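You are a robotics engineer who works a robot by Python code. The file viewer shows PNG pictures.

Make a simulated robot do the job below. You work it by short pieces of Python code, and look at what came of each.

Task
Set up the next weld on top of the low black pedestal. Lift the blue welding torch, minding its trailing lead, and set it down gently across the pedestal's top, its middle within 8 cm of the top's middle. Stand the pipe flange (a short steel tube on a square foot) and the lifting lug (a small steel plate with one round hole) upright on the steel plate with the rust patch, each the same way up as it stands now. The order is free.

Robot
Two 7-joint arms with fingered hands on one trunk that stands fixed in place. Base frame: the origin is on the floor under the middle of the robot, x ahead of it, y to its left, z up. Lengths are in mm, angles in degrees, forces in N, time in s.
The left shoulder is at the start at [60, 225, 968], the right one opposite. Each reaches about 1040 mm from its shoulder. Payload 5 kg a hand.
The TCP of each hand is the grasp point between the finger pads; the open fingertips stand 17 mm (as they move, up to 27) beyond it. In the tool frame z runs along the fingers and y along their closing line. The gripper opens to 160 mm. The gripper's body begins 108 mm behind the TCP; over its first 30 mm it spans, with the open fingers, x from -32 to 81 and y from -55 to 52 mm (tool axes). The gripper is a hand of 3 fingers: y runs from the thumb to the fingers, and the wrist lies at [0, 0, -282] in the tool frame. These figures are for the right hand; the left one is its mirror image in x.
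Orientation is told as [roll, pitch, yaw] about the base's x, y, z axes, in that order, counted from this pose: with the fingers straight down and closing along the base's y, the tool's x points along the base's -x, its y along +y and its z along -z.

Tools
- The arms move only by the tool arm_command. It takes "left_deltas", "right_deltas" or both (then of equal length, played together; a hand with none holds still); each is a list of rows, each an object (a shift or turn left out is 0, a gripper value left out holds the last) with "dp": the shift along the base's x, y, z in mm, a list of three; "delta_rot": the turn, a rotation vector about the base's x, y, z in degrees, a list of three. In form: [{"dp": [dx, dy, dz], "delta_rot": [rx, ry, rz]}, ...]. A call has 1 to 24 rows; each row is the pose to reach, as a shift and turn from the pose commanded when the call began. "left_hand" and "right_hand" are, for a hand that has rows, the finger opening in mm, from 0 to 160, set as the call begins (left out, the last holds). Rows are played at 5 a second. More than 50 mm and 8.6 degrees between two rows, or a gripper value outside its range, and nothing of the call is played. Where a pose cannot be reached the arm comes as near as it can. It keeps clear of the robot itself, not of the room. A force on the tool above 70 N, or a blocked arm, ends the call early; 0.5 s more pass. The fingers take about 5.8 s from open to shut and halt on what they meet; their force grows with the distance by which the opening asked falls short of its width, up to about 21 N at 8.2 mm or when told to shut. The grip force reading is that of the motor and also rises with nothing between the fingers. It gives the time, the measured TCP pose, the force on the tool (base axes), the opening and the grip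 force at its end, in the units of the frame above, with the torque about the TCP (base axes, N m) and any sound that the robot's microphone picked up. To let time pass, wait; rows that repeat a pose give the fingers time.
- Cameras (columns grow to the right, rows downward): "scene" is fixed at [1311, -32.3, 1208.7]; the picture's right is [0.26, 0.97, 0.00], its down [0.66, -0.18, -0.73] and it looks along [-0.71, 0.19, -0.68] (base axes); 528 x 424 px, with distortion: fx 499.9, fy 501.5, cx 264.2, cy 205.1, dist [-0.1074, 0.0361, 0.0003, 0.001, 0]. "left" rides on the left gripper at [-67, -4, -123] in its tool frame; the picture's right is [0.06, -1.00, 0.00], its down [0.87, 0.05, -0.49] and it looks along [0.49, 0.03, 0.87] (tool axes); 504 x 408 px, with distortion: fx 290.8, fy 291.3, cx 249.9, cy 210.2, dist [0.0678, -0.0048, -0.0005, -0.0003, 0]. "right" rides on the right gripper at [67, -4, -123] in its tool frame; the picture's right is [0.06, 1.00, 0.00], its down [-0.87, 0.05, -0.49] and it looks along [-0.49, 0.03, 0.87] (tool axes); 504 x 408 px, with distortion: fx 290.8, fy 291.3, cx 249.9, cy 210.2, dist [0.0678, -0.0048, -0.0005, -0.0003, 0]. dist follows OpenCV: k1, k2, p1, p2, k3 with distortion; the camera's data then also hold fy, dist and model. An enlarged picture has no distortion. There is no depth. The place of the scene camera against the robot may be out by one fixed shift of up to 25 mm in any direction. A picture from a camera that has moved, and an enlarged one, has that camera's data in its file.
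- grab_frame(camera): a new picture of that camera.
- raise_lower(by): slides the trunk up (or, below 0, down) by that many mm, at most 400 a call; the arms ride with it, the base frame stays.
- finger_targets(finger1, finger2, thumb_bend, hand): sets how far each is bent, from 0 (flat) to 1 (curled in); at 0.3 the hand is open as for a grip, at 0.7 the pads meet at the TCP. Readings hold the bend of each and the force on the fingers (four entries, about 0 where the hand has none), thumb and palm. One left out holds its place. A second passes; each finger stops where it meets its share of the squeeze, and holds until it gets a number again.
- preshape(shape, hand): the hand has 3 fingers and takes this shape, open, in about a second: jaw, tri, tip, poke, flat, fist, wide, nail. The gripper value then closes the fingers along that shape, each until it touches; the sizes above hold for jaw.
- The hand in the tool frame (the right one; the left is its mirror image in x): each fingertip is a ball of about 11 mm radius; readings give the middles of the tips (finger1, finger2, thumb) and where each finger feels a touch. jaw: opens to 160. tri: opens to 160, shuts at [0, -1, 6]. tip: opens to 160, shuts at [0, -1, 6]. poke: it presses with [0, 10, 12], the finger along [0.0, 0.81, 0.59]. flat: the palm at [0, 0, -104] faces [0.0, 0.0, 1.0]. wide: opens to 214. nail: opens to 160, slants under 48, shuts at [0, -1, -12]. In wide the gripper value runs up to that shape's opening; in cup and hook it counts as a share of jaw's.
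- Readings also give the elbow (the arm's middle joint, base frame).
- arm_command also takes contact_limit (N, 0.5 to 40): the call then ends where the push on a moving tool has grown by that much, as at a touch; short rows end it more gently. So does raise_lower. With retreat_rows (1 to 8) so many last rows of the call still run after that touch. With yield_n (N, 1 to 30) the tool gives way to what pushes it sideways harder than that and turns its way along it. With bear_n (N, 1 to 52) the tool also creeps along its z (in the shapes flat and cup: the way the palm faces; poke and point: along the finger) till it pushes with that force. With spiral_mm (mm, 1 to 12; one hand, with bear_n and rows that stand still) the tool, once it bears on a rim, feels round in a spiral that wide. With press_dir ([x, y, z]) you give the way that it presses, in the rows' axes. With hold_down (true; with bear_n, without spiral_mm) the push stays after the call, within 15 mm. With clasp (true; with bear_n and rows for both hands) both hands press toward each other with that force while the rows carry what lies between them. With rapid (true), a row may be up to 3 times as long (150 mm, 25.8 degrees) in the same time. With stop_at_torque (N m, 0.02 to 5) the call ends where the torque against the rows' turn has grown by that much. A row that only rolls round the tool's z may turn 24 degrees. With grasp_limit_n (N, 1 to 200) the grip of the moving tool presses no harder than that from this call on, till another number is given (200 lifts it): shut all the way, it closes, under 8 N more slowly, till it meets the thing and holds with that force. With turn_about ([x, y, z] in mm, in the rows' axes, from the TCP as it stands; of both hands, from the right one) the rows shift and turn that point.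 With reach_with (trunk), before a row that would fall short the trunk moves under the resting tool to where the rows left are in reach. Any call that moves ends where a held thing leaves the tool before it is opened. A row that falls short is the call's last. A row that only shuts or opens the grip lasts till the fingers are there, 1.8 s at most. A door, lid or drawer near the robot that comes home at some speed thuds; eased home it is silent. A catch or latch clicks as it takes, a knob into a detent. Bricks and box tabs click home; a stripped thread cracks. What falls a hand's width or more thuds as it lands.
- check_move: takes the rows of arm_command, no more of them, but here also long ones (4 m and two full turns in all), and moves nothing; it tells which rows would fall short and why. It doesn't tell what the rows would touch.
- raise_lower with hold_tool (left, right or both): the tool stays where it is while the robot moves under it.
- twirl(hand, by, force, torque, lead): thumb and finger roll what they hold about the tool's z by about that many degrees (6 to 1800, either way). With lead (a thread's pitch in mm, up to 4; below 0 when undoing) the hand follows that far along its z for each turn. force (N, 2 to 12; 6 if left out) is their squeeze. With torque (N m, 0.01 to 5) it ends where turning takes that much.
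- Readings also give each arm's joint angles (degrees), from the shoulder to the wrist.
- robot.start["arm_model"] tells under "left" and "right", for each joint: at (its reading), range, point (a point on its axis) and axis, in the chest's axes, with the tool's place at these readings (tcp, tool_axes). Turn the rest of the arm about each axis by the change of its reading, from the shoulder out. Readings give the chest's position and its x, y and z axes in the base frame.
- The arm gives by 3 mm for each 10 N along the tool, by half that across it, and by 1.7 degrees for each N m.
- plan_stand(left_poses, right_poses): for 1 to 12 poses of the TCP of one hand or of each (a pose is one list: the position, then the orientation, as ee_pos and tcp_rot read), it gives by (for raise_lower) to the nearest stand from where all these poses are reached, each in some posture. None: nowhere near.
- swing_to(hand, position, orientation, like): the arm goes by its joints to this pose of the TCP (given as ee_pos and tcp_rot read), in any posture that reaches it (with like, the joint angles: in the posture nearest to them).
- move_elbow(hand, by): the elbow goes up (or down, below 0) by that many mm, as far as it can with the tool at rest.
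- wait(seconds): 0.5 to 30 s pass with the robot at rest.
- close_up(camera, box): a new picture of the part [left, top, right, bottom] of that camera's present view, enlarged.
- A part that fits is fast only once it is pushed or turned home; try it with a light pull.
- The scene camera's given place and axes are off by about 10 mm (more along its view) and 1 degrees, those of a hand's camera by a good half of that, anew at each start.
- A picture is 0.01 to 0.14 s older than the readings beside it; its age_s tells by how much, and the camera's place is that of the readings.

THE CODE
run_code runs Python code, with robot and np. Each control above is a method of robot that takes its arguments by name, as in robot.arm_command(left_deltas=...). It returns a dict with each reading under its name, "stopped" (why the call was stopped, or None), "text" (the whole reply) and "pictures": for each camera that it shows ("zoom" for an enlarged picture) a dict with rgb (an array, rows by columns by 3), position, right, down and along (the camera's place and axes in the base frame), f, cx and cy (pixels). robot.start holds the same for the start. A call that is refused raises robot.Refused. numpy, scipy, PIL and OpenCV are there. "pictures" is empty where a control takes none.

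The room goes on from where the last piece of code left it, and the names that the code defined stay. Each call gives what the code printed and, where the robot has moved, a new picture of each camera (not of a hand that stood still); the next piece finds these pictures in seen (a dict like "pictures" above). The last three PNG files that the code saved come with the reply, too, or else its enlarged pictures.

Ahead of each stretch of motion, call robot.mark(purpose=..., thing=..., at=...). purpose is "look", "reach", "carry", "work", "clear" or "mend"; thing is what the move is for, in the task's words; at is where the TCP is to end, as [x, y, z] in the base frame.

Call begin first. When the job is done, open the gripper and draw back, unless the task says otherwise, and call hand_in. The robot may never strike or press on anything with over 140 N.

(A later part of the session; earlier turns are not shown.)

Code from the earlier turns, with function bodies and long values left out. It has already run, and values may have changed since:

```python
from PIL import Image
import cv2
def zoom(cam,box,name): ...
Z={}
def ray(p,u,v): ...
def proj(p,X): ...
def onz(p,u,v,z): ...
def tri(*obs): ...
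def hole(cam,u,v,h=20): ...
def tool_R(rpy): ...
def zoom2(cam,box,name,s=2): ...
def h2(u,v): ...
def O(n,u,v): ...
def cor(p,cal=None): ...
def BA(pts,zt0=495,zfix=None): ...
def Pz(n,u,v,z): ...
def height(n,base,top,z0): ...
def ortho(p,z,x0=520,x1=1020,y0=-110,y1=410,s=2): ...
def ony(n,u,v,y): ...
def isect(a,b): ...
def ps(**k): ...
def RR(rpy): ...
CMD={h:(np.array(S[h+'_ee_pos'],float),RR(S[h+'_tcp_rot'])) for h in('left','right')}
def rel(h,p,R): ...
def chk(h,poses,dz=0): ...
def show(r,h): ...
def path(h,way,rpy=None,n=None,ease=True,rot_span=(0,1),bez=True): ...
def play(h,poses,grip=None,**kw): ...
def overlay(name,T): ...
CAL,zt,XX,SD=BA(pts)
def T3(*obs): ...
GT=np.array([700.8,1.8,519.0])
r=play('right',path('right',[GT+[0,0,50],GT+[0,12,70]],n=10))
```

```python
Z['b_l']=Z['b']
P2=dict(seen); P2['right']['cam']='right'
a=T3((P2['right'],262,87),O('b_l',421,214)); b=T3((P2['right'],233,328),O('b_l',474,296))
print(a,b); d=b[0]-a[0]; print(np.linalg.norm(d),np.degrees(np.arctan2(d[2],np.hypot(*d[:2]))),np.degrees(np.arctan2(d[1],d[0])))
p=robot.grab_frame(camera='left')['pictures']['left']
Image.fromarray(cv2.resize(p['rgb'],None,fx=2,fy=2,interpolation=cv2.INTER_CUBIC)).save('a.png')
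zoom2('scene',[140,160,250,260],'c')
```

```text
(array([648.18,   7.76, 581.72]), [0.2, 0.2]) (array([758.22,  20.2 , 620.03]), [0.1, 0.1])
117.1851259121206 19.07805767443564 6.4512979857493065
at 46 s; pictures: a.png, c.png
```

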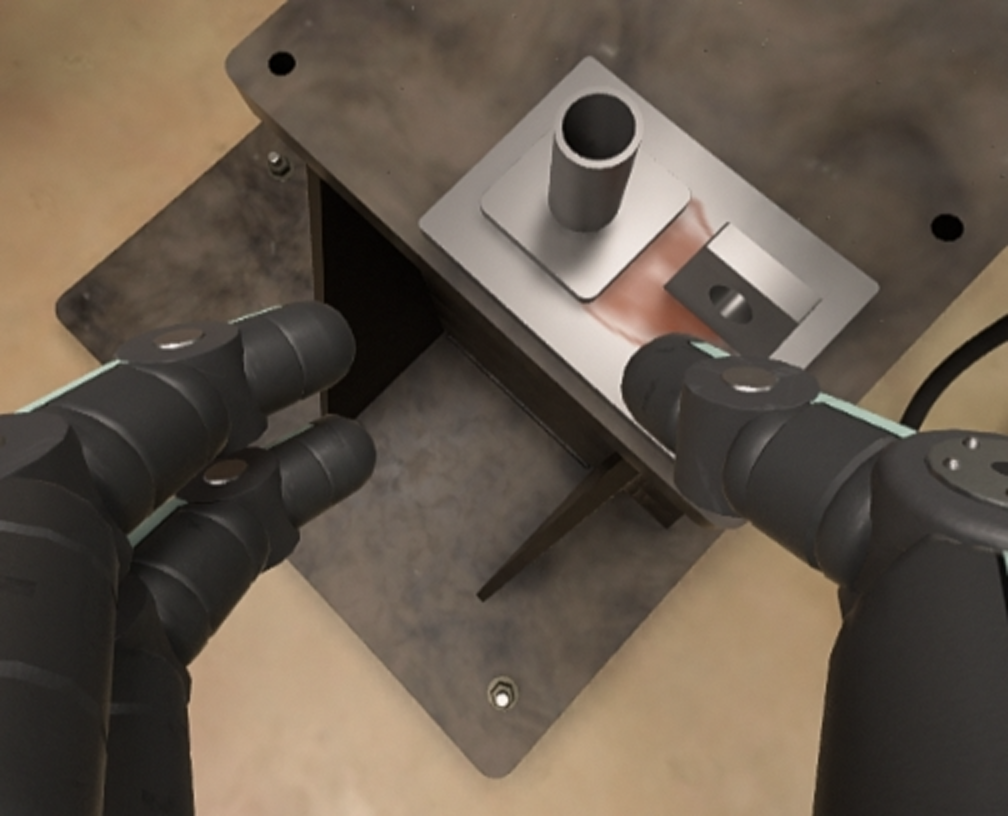

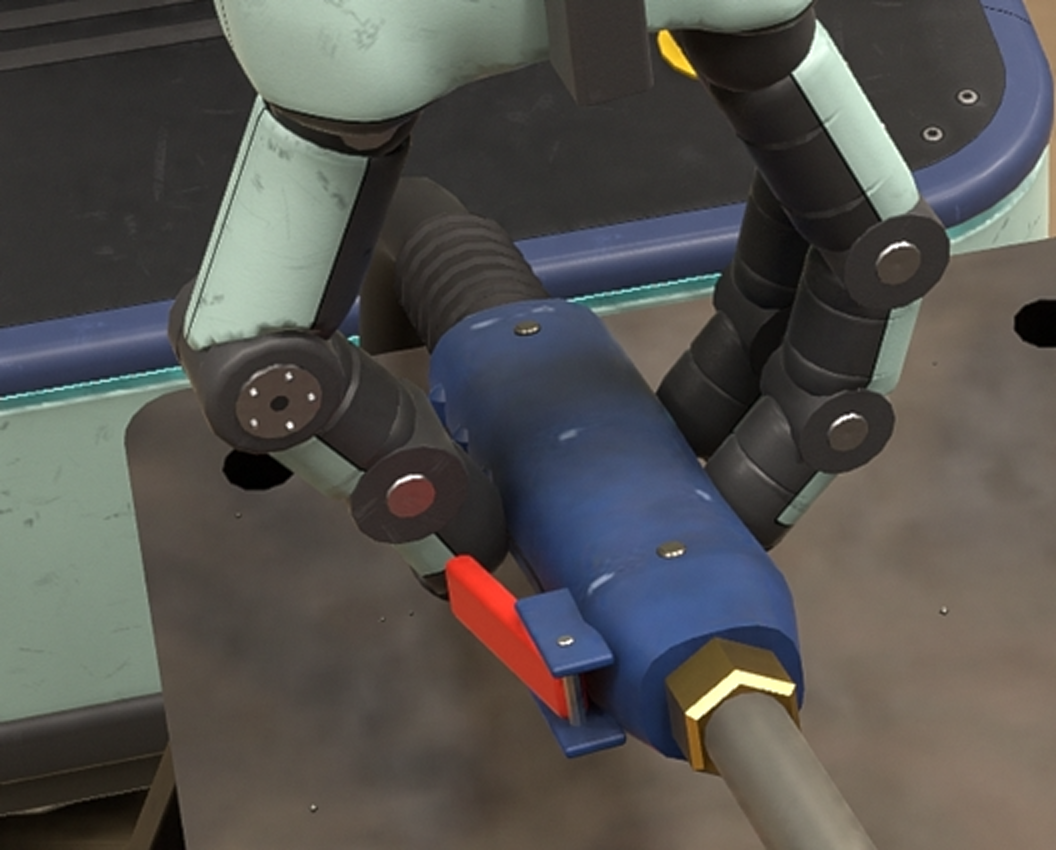

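```python
robot.mark(purpose='carry',thing='blue welding torch',at=[703,122,520])
pp=path('right',[[702,60,603],[703,122,600],[703,122,572]],n=14)
print(robot.check_move(right_deltas=[rel('right',p,R) for p,R in pp]+[rel('right',[703,122,519],pp[-1][1])])['text'])
r=play('right',pp)
zoom2('scene',[190,130,410,380],'b')
```

```text
every row is in reach
right fingertips at the last pose, as now bent (base frame): [[683.0, 149.0, 512.0], [712.0, 152.0, 514.0], [708.0, 93.0, 515.0]]
t 49.3 stopped None
   right_ee_pos [702.5, 122.6, 570.5]
   right_tcp_rot [-0.1, -4.2, 10.3]
   right_contact_force [-0.6, 0.1, -9.3]
   right_wrist_torque [-0.1, -0.04, 0.2]
   right_opening 36.2
   right_gripper_force 21.2
   right_shape jaw
   right_bend [0.61, 0.61, 0.61]
   right_finger forces [9.3, 7.9, 0.1, 0.0, 17.2, 0.1]
   right_fingertips [[14.8, 28.7, 5.7], [-15.0, 28.0, 5.9], [-0.2, -29.9, 5.3]]
   right_touch [[15.5, 21.0, 6.4], [-15.0, 19.9, 5.8], [3.2, -22.3, 5.6]]
   right_joint angles [-22.0, 73.0, 15.2, 52.9, -59.4, 77.7, -76.5]
   right_elbow [424.3, -103.9, 947.0]
   right joints allow a turn about the tool's z of [300.0, -100.0]
   chest position [0.3, 0.1, 818.4]
at 49 s; pictures: scene, right, b.png
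```

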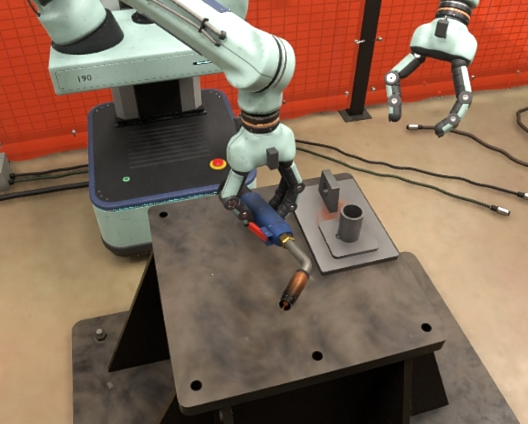

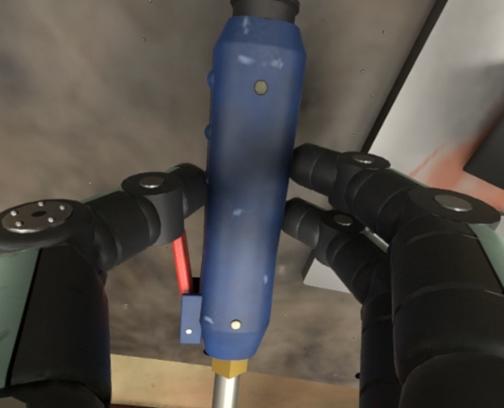

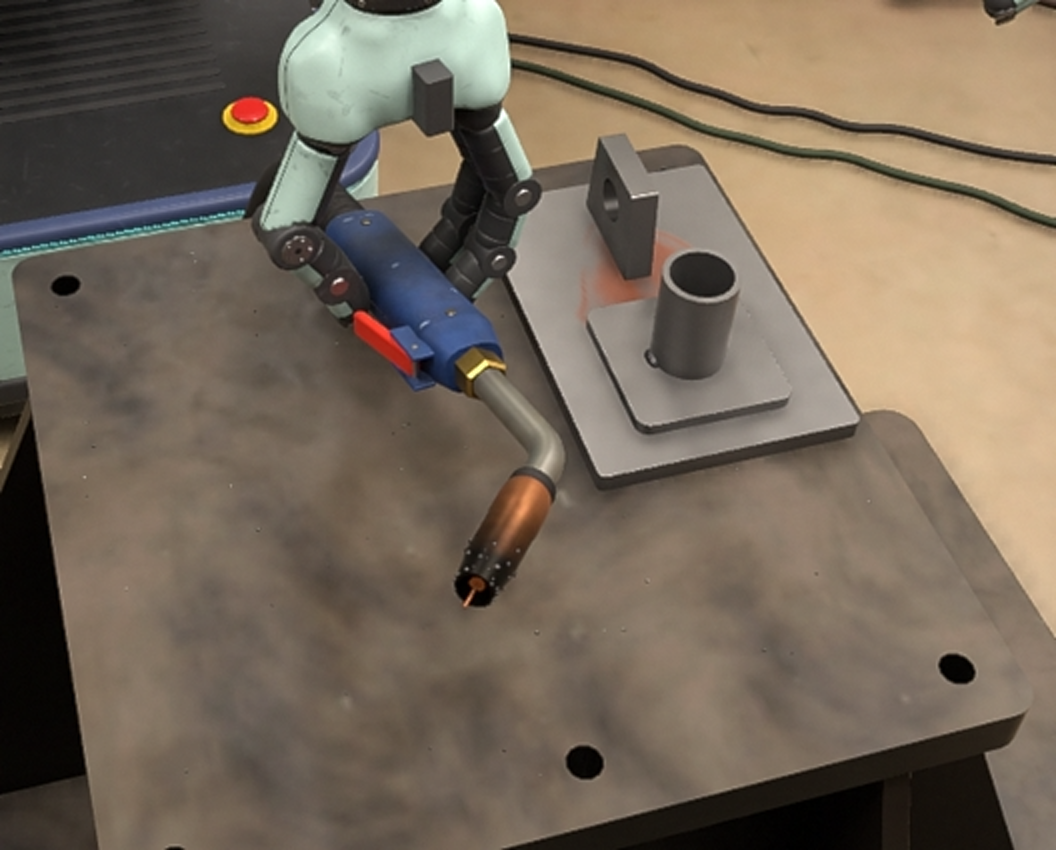

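```python
R0=CMD['right'][1]
zs=[568,563,558,553,548,543,538,534,530.5,527.5,525,523,521.5,520.3]
r=play('right',[(np.array([703,122,z]),R0) for z in zs],contact_limit=11)
zoom2('scene',[190,140,420,390],'b')
```

```text
t 52.2 stopped None
   right_ee_pos [702.3, 122.5, 523.2]
   right_tcp_rot [0.4, -4.2, 9.8]
   right_contact_force [3.9, 0.6, 0.8]
   right_wrist_torque [0.06, 0.19, 0.13]
   right_opening 36.0
   right_gripper_force 21.1
   right_shape jaw
   right_bend [0.62, 0.61, 0.61]
   right_finger forces [11.5, 7.6, 0.0, 0.0, 20.4, 0.0]
   right_fingertips [[14.4, 27.4, 5.1], [-15.6, 27.0, 7.3], [-0.4, -31.1, 5.8]]
   right_touch [[15.4, 19.6, 4.2], [-15.4, 19.1, 7.4], [3.4, -22.8, 4.8]]
   right_joint angles [-20.6, 76.4, 14.9, 53.0, -58.8, 72.8, -74.2]
   right_elbow [430.9, -102.3, 920.6]
   right joints allow a turn about the tool's z of [300.0, -100.0]
   chest position [-0.4, 1.1, 816.6]
at 52 s; pictures: scene, right, b.png
```

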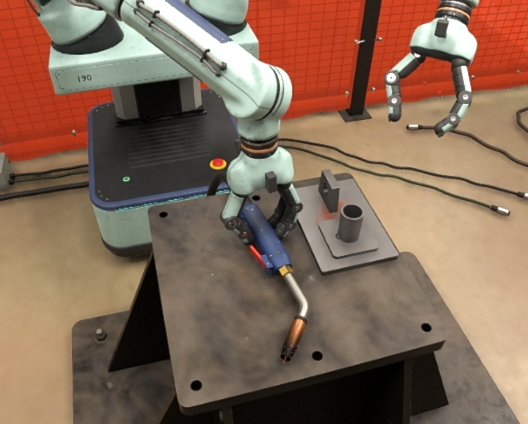

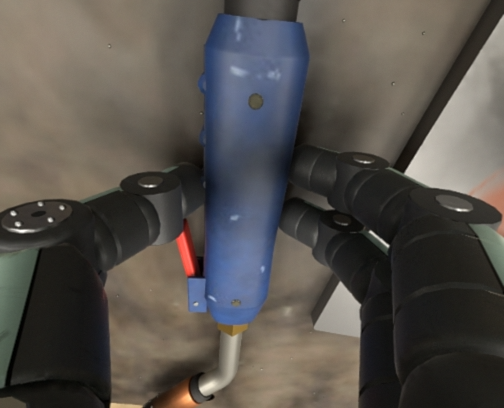

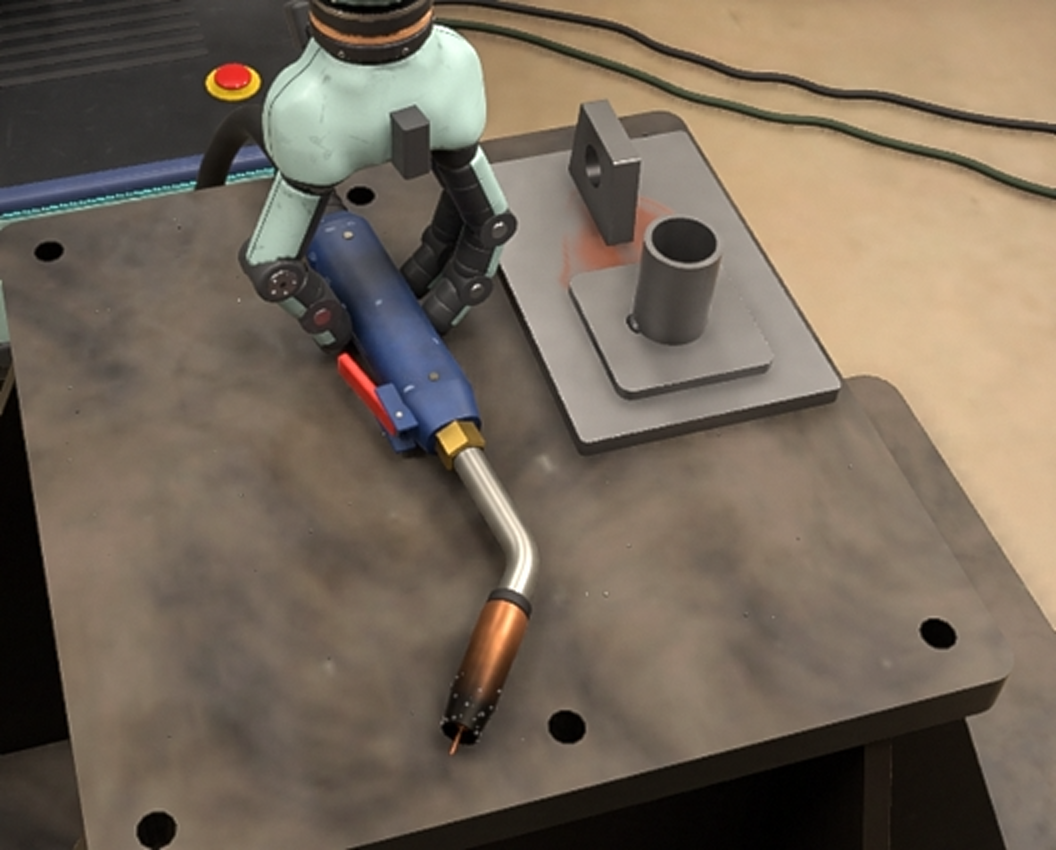

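```python
P3=dict(seen); P3['right']['cam']='right'
a=T3((P3['right'],255.5,101),O('b',348,235)); b=T3((P3['right'],235.5,302),O('b',434,376))
print(a,b); d=b[0]-a[0]; tilt=np.degrees(np.arctan2(d[2],np.hypot(*d[:2]))); print(np.linalg.norm(d),tilt,np.degrees(np.arctan2(d[1],d[0])))
if abs(tilt)<2.0:
    robot.mark(purpose='clear',thing='blue welding torch',at=[620,-60,690])
    r=play('right',[(CMD['right'][0]+[0,0,2],CMD['right'][1])],grip=64)
    zoom2('scene',[190,140,420,390],'b')
```

```text
(array([654.4 , 112.78, 533.03]), [1.5, 1.5]) (array([768.88, 130.  , 533.02]), [1.6, 1.6])
115.7704068614537 -0.0029225010757542302 8.552107981637066
t 52.9 stopped None
   right_ee_pos [702.8, 122.2, 523.1]
   right_tcp_rot [0.0, -3.9, 10.0]
   right_contact_force [1.5, -0.4, 0.7]
   right_wrist_torque [-0.05, 0.02, 0.07]
   right_opening 39.7
   right_gripper_force 0.1
   right_shape jaw
   right_bend [0.61, 0.61, 0.6]
   right_finger forces [0.4, 0.3, 0.0, 0.0, 2.0, 0.1]
   right_fingertips [[15.1, 29.4, 5.0], [-15.2, 29.1, 7.4], [-0.3, -32.7, 5.1]]
   right_touch [[15.4, 18.3, 4.8], [-14.9, 19.6, 7.1], [4.9, -23.9, 5.1]]
   right_joint angles [-20.8, 76.9, 14.7, 52.4, -58.9, 73.3, -74.5]
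   right_elbow [429.3, -100.9, 921.8]
   right joints allow a turn about the tool's z of [300.0, -100.0]
   chest position [-0.5, 1.2, 816.5]
at 53 s; pictures: scene, right, b.png
```

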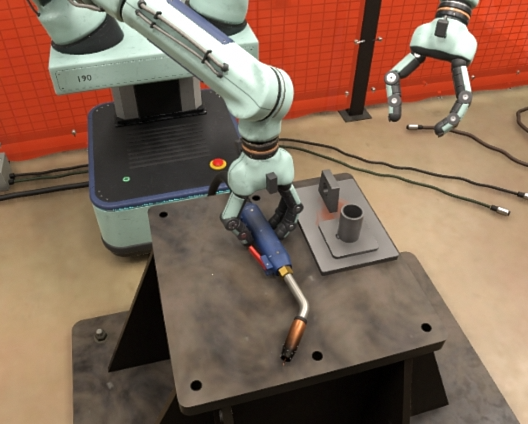

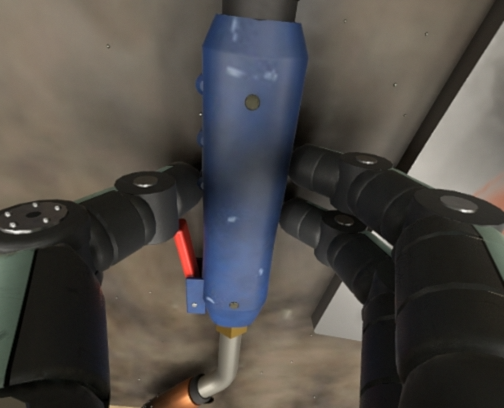

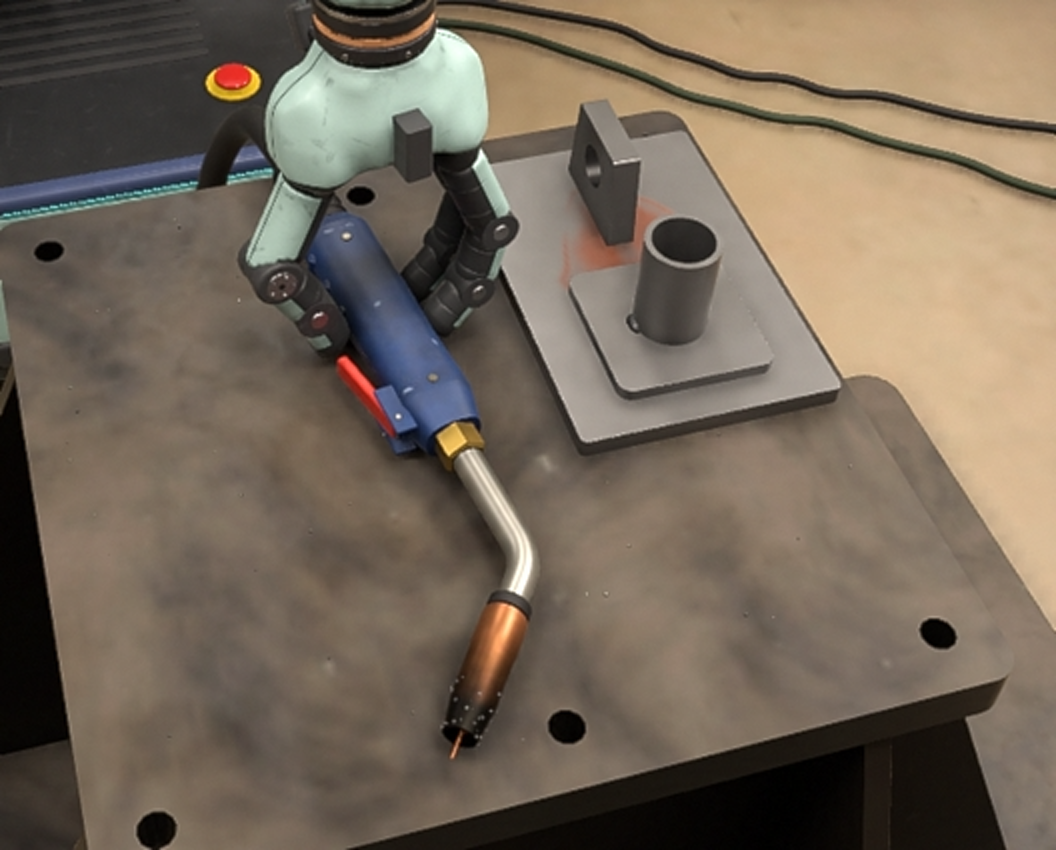

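```python
r=robot.grab_frame(camera='right'); print(r['text'])
Image.fromarray(r['pictures']['right']['rgb']).save('a.png')
zoom2('scene',[190,140,420,390],'b')
```

```text
taken
at 53 s; pictures: a.png, b.png
```

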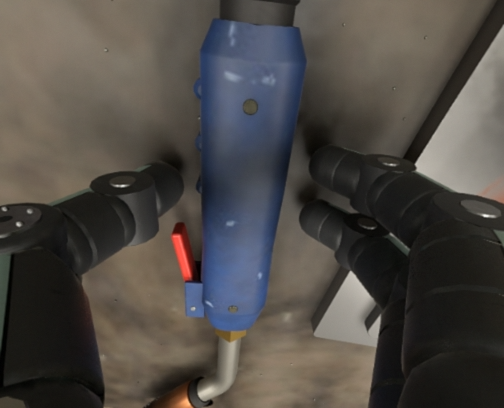

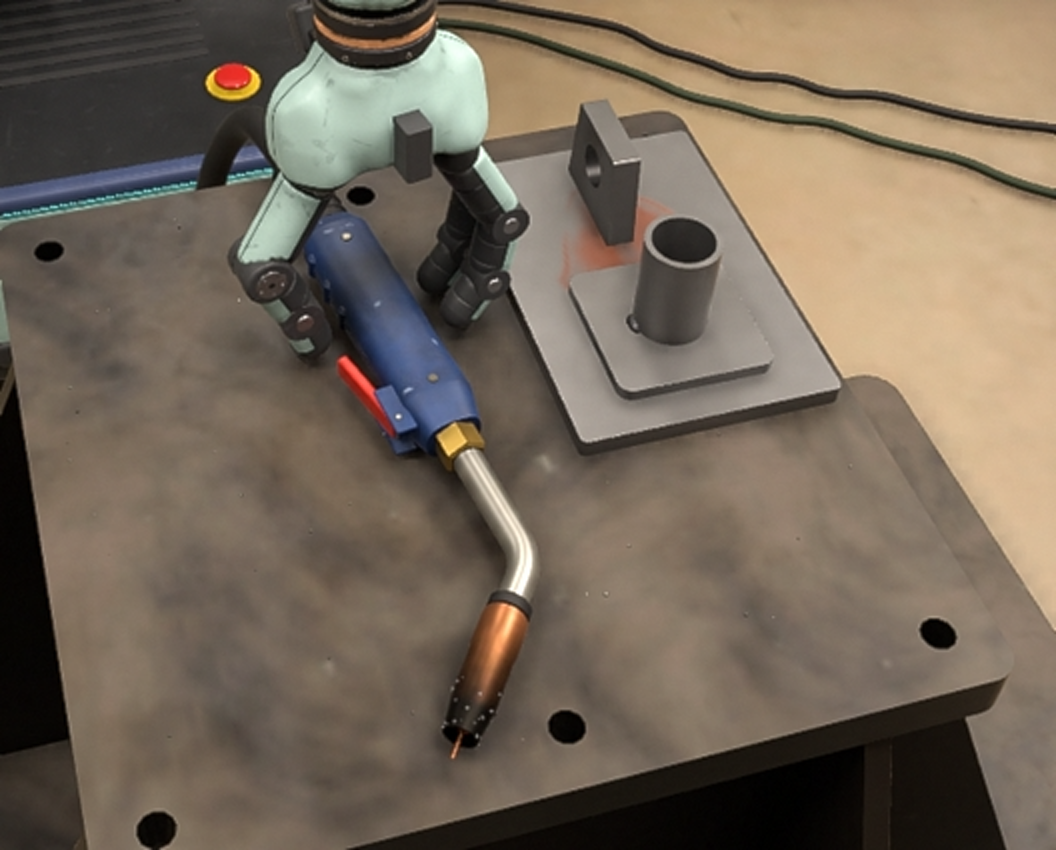

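```python
robot.mark(purpose='clear',thing='blue welding torch',at=[620,-60,700])
pp=path('right',[[700,122,630],[690,110,690],[620,-60,700]],n=15)
r=play('right',pp,grip=90)
zoom2('scene',[135,150,455,420],'b')
```

```text
t 56.9 stopped None
   right_ee_pos [618.2, -58.5, 698.5]
   right_tcp_rot [-0.1, -3.9, 9.9]
   right_contact_force [0.5, 0.1, 0.0]
   right_wrist_torque [0.03, -0.01, 0.01]
   right_opening 88.0
   right_gripper_force 0.0
   right_shape jaw
   right_bend [0.48, 0.48, 0.48]
   right_finger forces [0.0, 0.1, 0.0, 0.1, 0.0, 0.0]
   right_fingertips [[15.3, 55.0, 5.4], [-15.0, 54.8, 6.0], [-0.4, -56.0, 5.4]]
   right_joint angles [-9.6, 39.4, 17.1, 90.9, -54.8, 71.1, -76.7]
   right_elbow [335.7, -267.4, 1106.6]
   right joints allow a turn about the tool's z of [360.0, -100.0]
   chest position [-0.1, -1.2, 817.0]
at 57 s; pictures: scene, right, b.png
```

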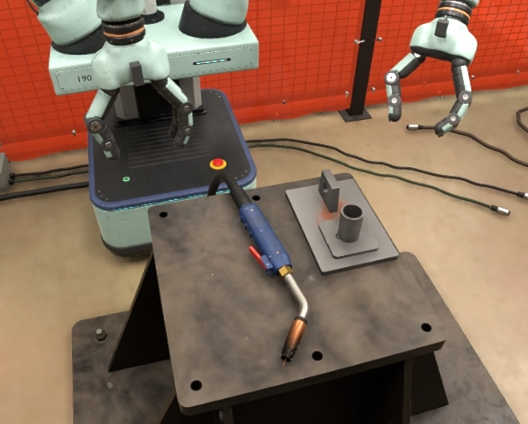

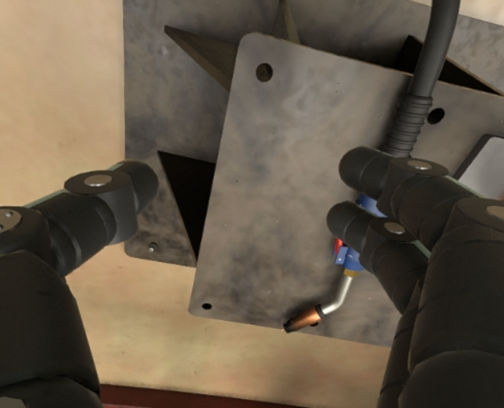

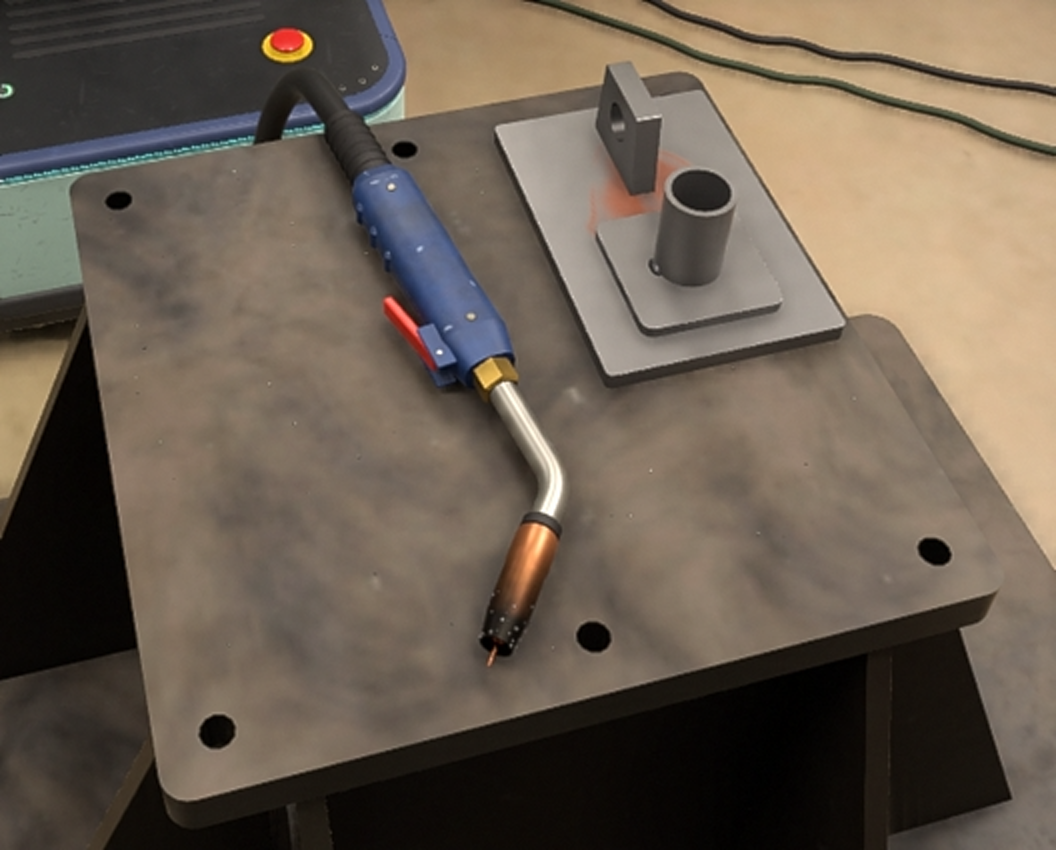

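```python
mid=(Pz('b',118,200,zt)+Pz('b',934,551,zt))/2
rear=Pz('b',343,122,515); tip=Pz('b',496,646,515); hm=(Pz('b',391,187,532.5)+Pz('b',471,316,532.5))/2
print('top middle',mid,'rear',rear,'tip',tip)
for n,q in (('end-to-end middle',(rear+tip)/2),('half length on body',Pz('b',471,316,532.5)),('handle middle',hm)): print(n,q,np.linalg.norm((q-mid)[:2]))
print('plate',[Pz('b',u,v,zt+12) for u,v in((493,126),(703,89),(847,323),(606,377))])
print('flange',Pz('b',699,190,zt+80),'lug',Pz('b',633,92,zt+72))
```

```text
top middle [772.8  139.58 496.97] rear [569.36 101.72 515.  ] tip [960.87  87.51 515.  ]
end-to-end middle [765.12  94.61 515.  ] 45.622093940496235
half length on body [768.85 131.12 532.5 ] 9.338341719488309
handle middle [711.87 122.05 532.5 ] 63.406400072975266
plate [array([592.16, 199.67, 508.97]), array([592.39, 351.64, 508.97]), array([811.75, 351.66, 508.97]), array([813.33, 199.27, 508.97])]
flange [746.79 274.52 576.97] lug [646.81 272.59 568.97]
at 57 s; pictures: none, as the robot has not moved
```

Request:
hand_in()

```text
Handed in.
```

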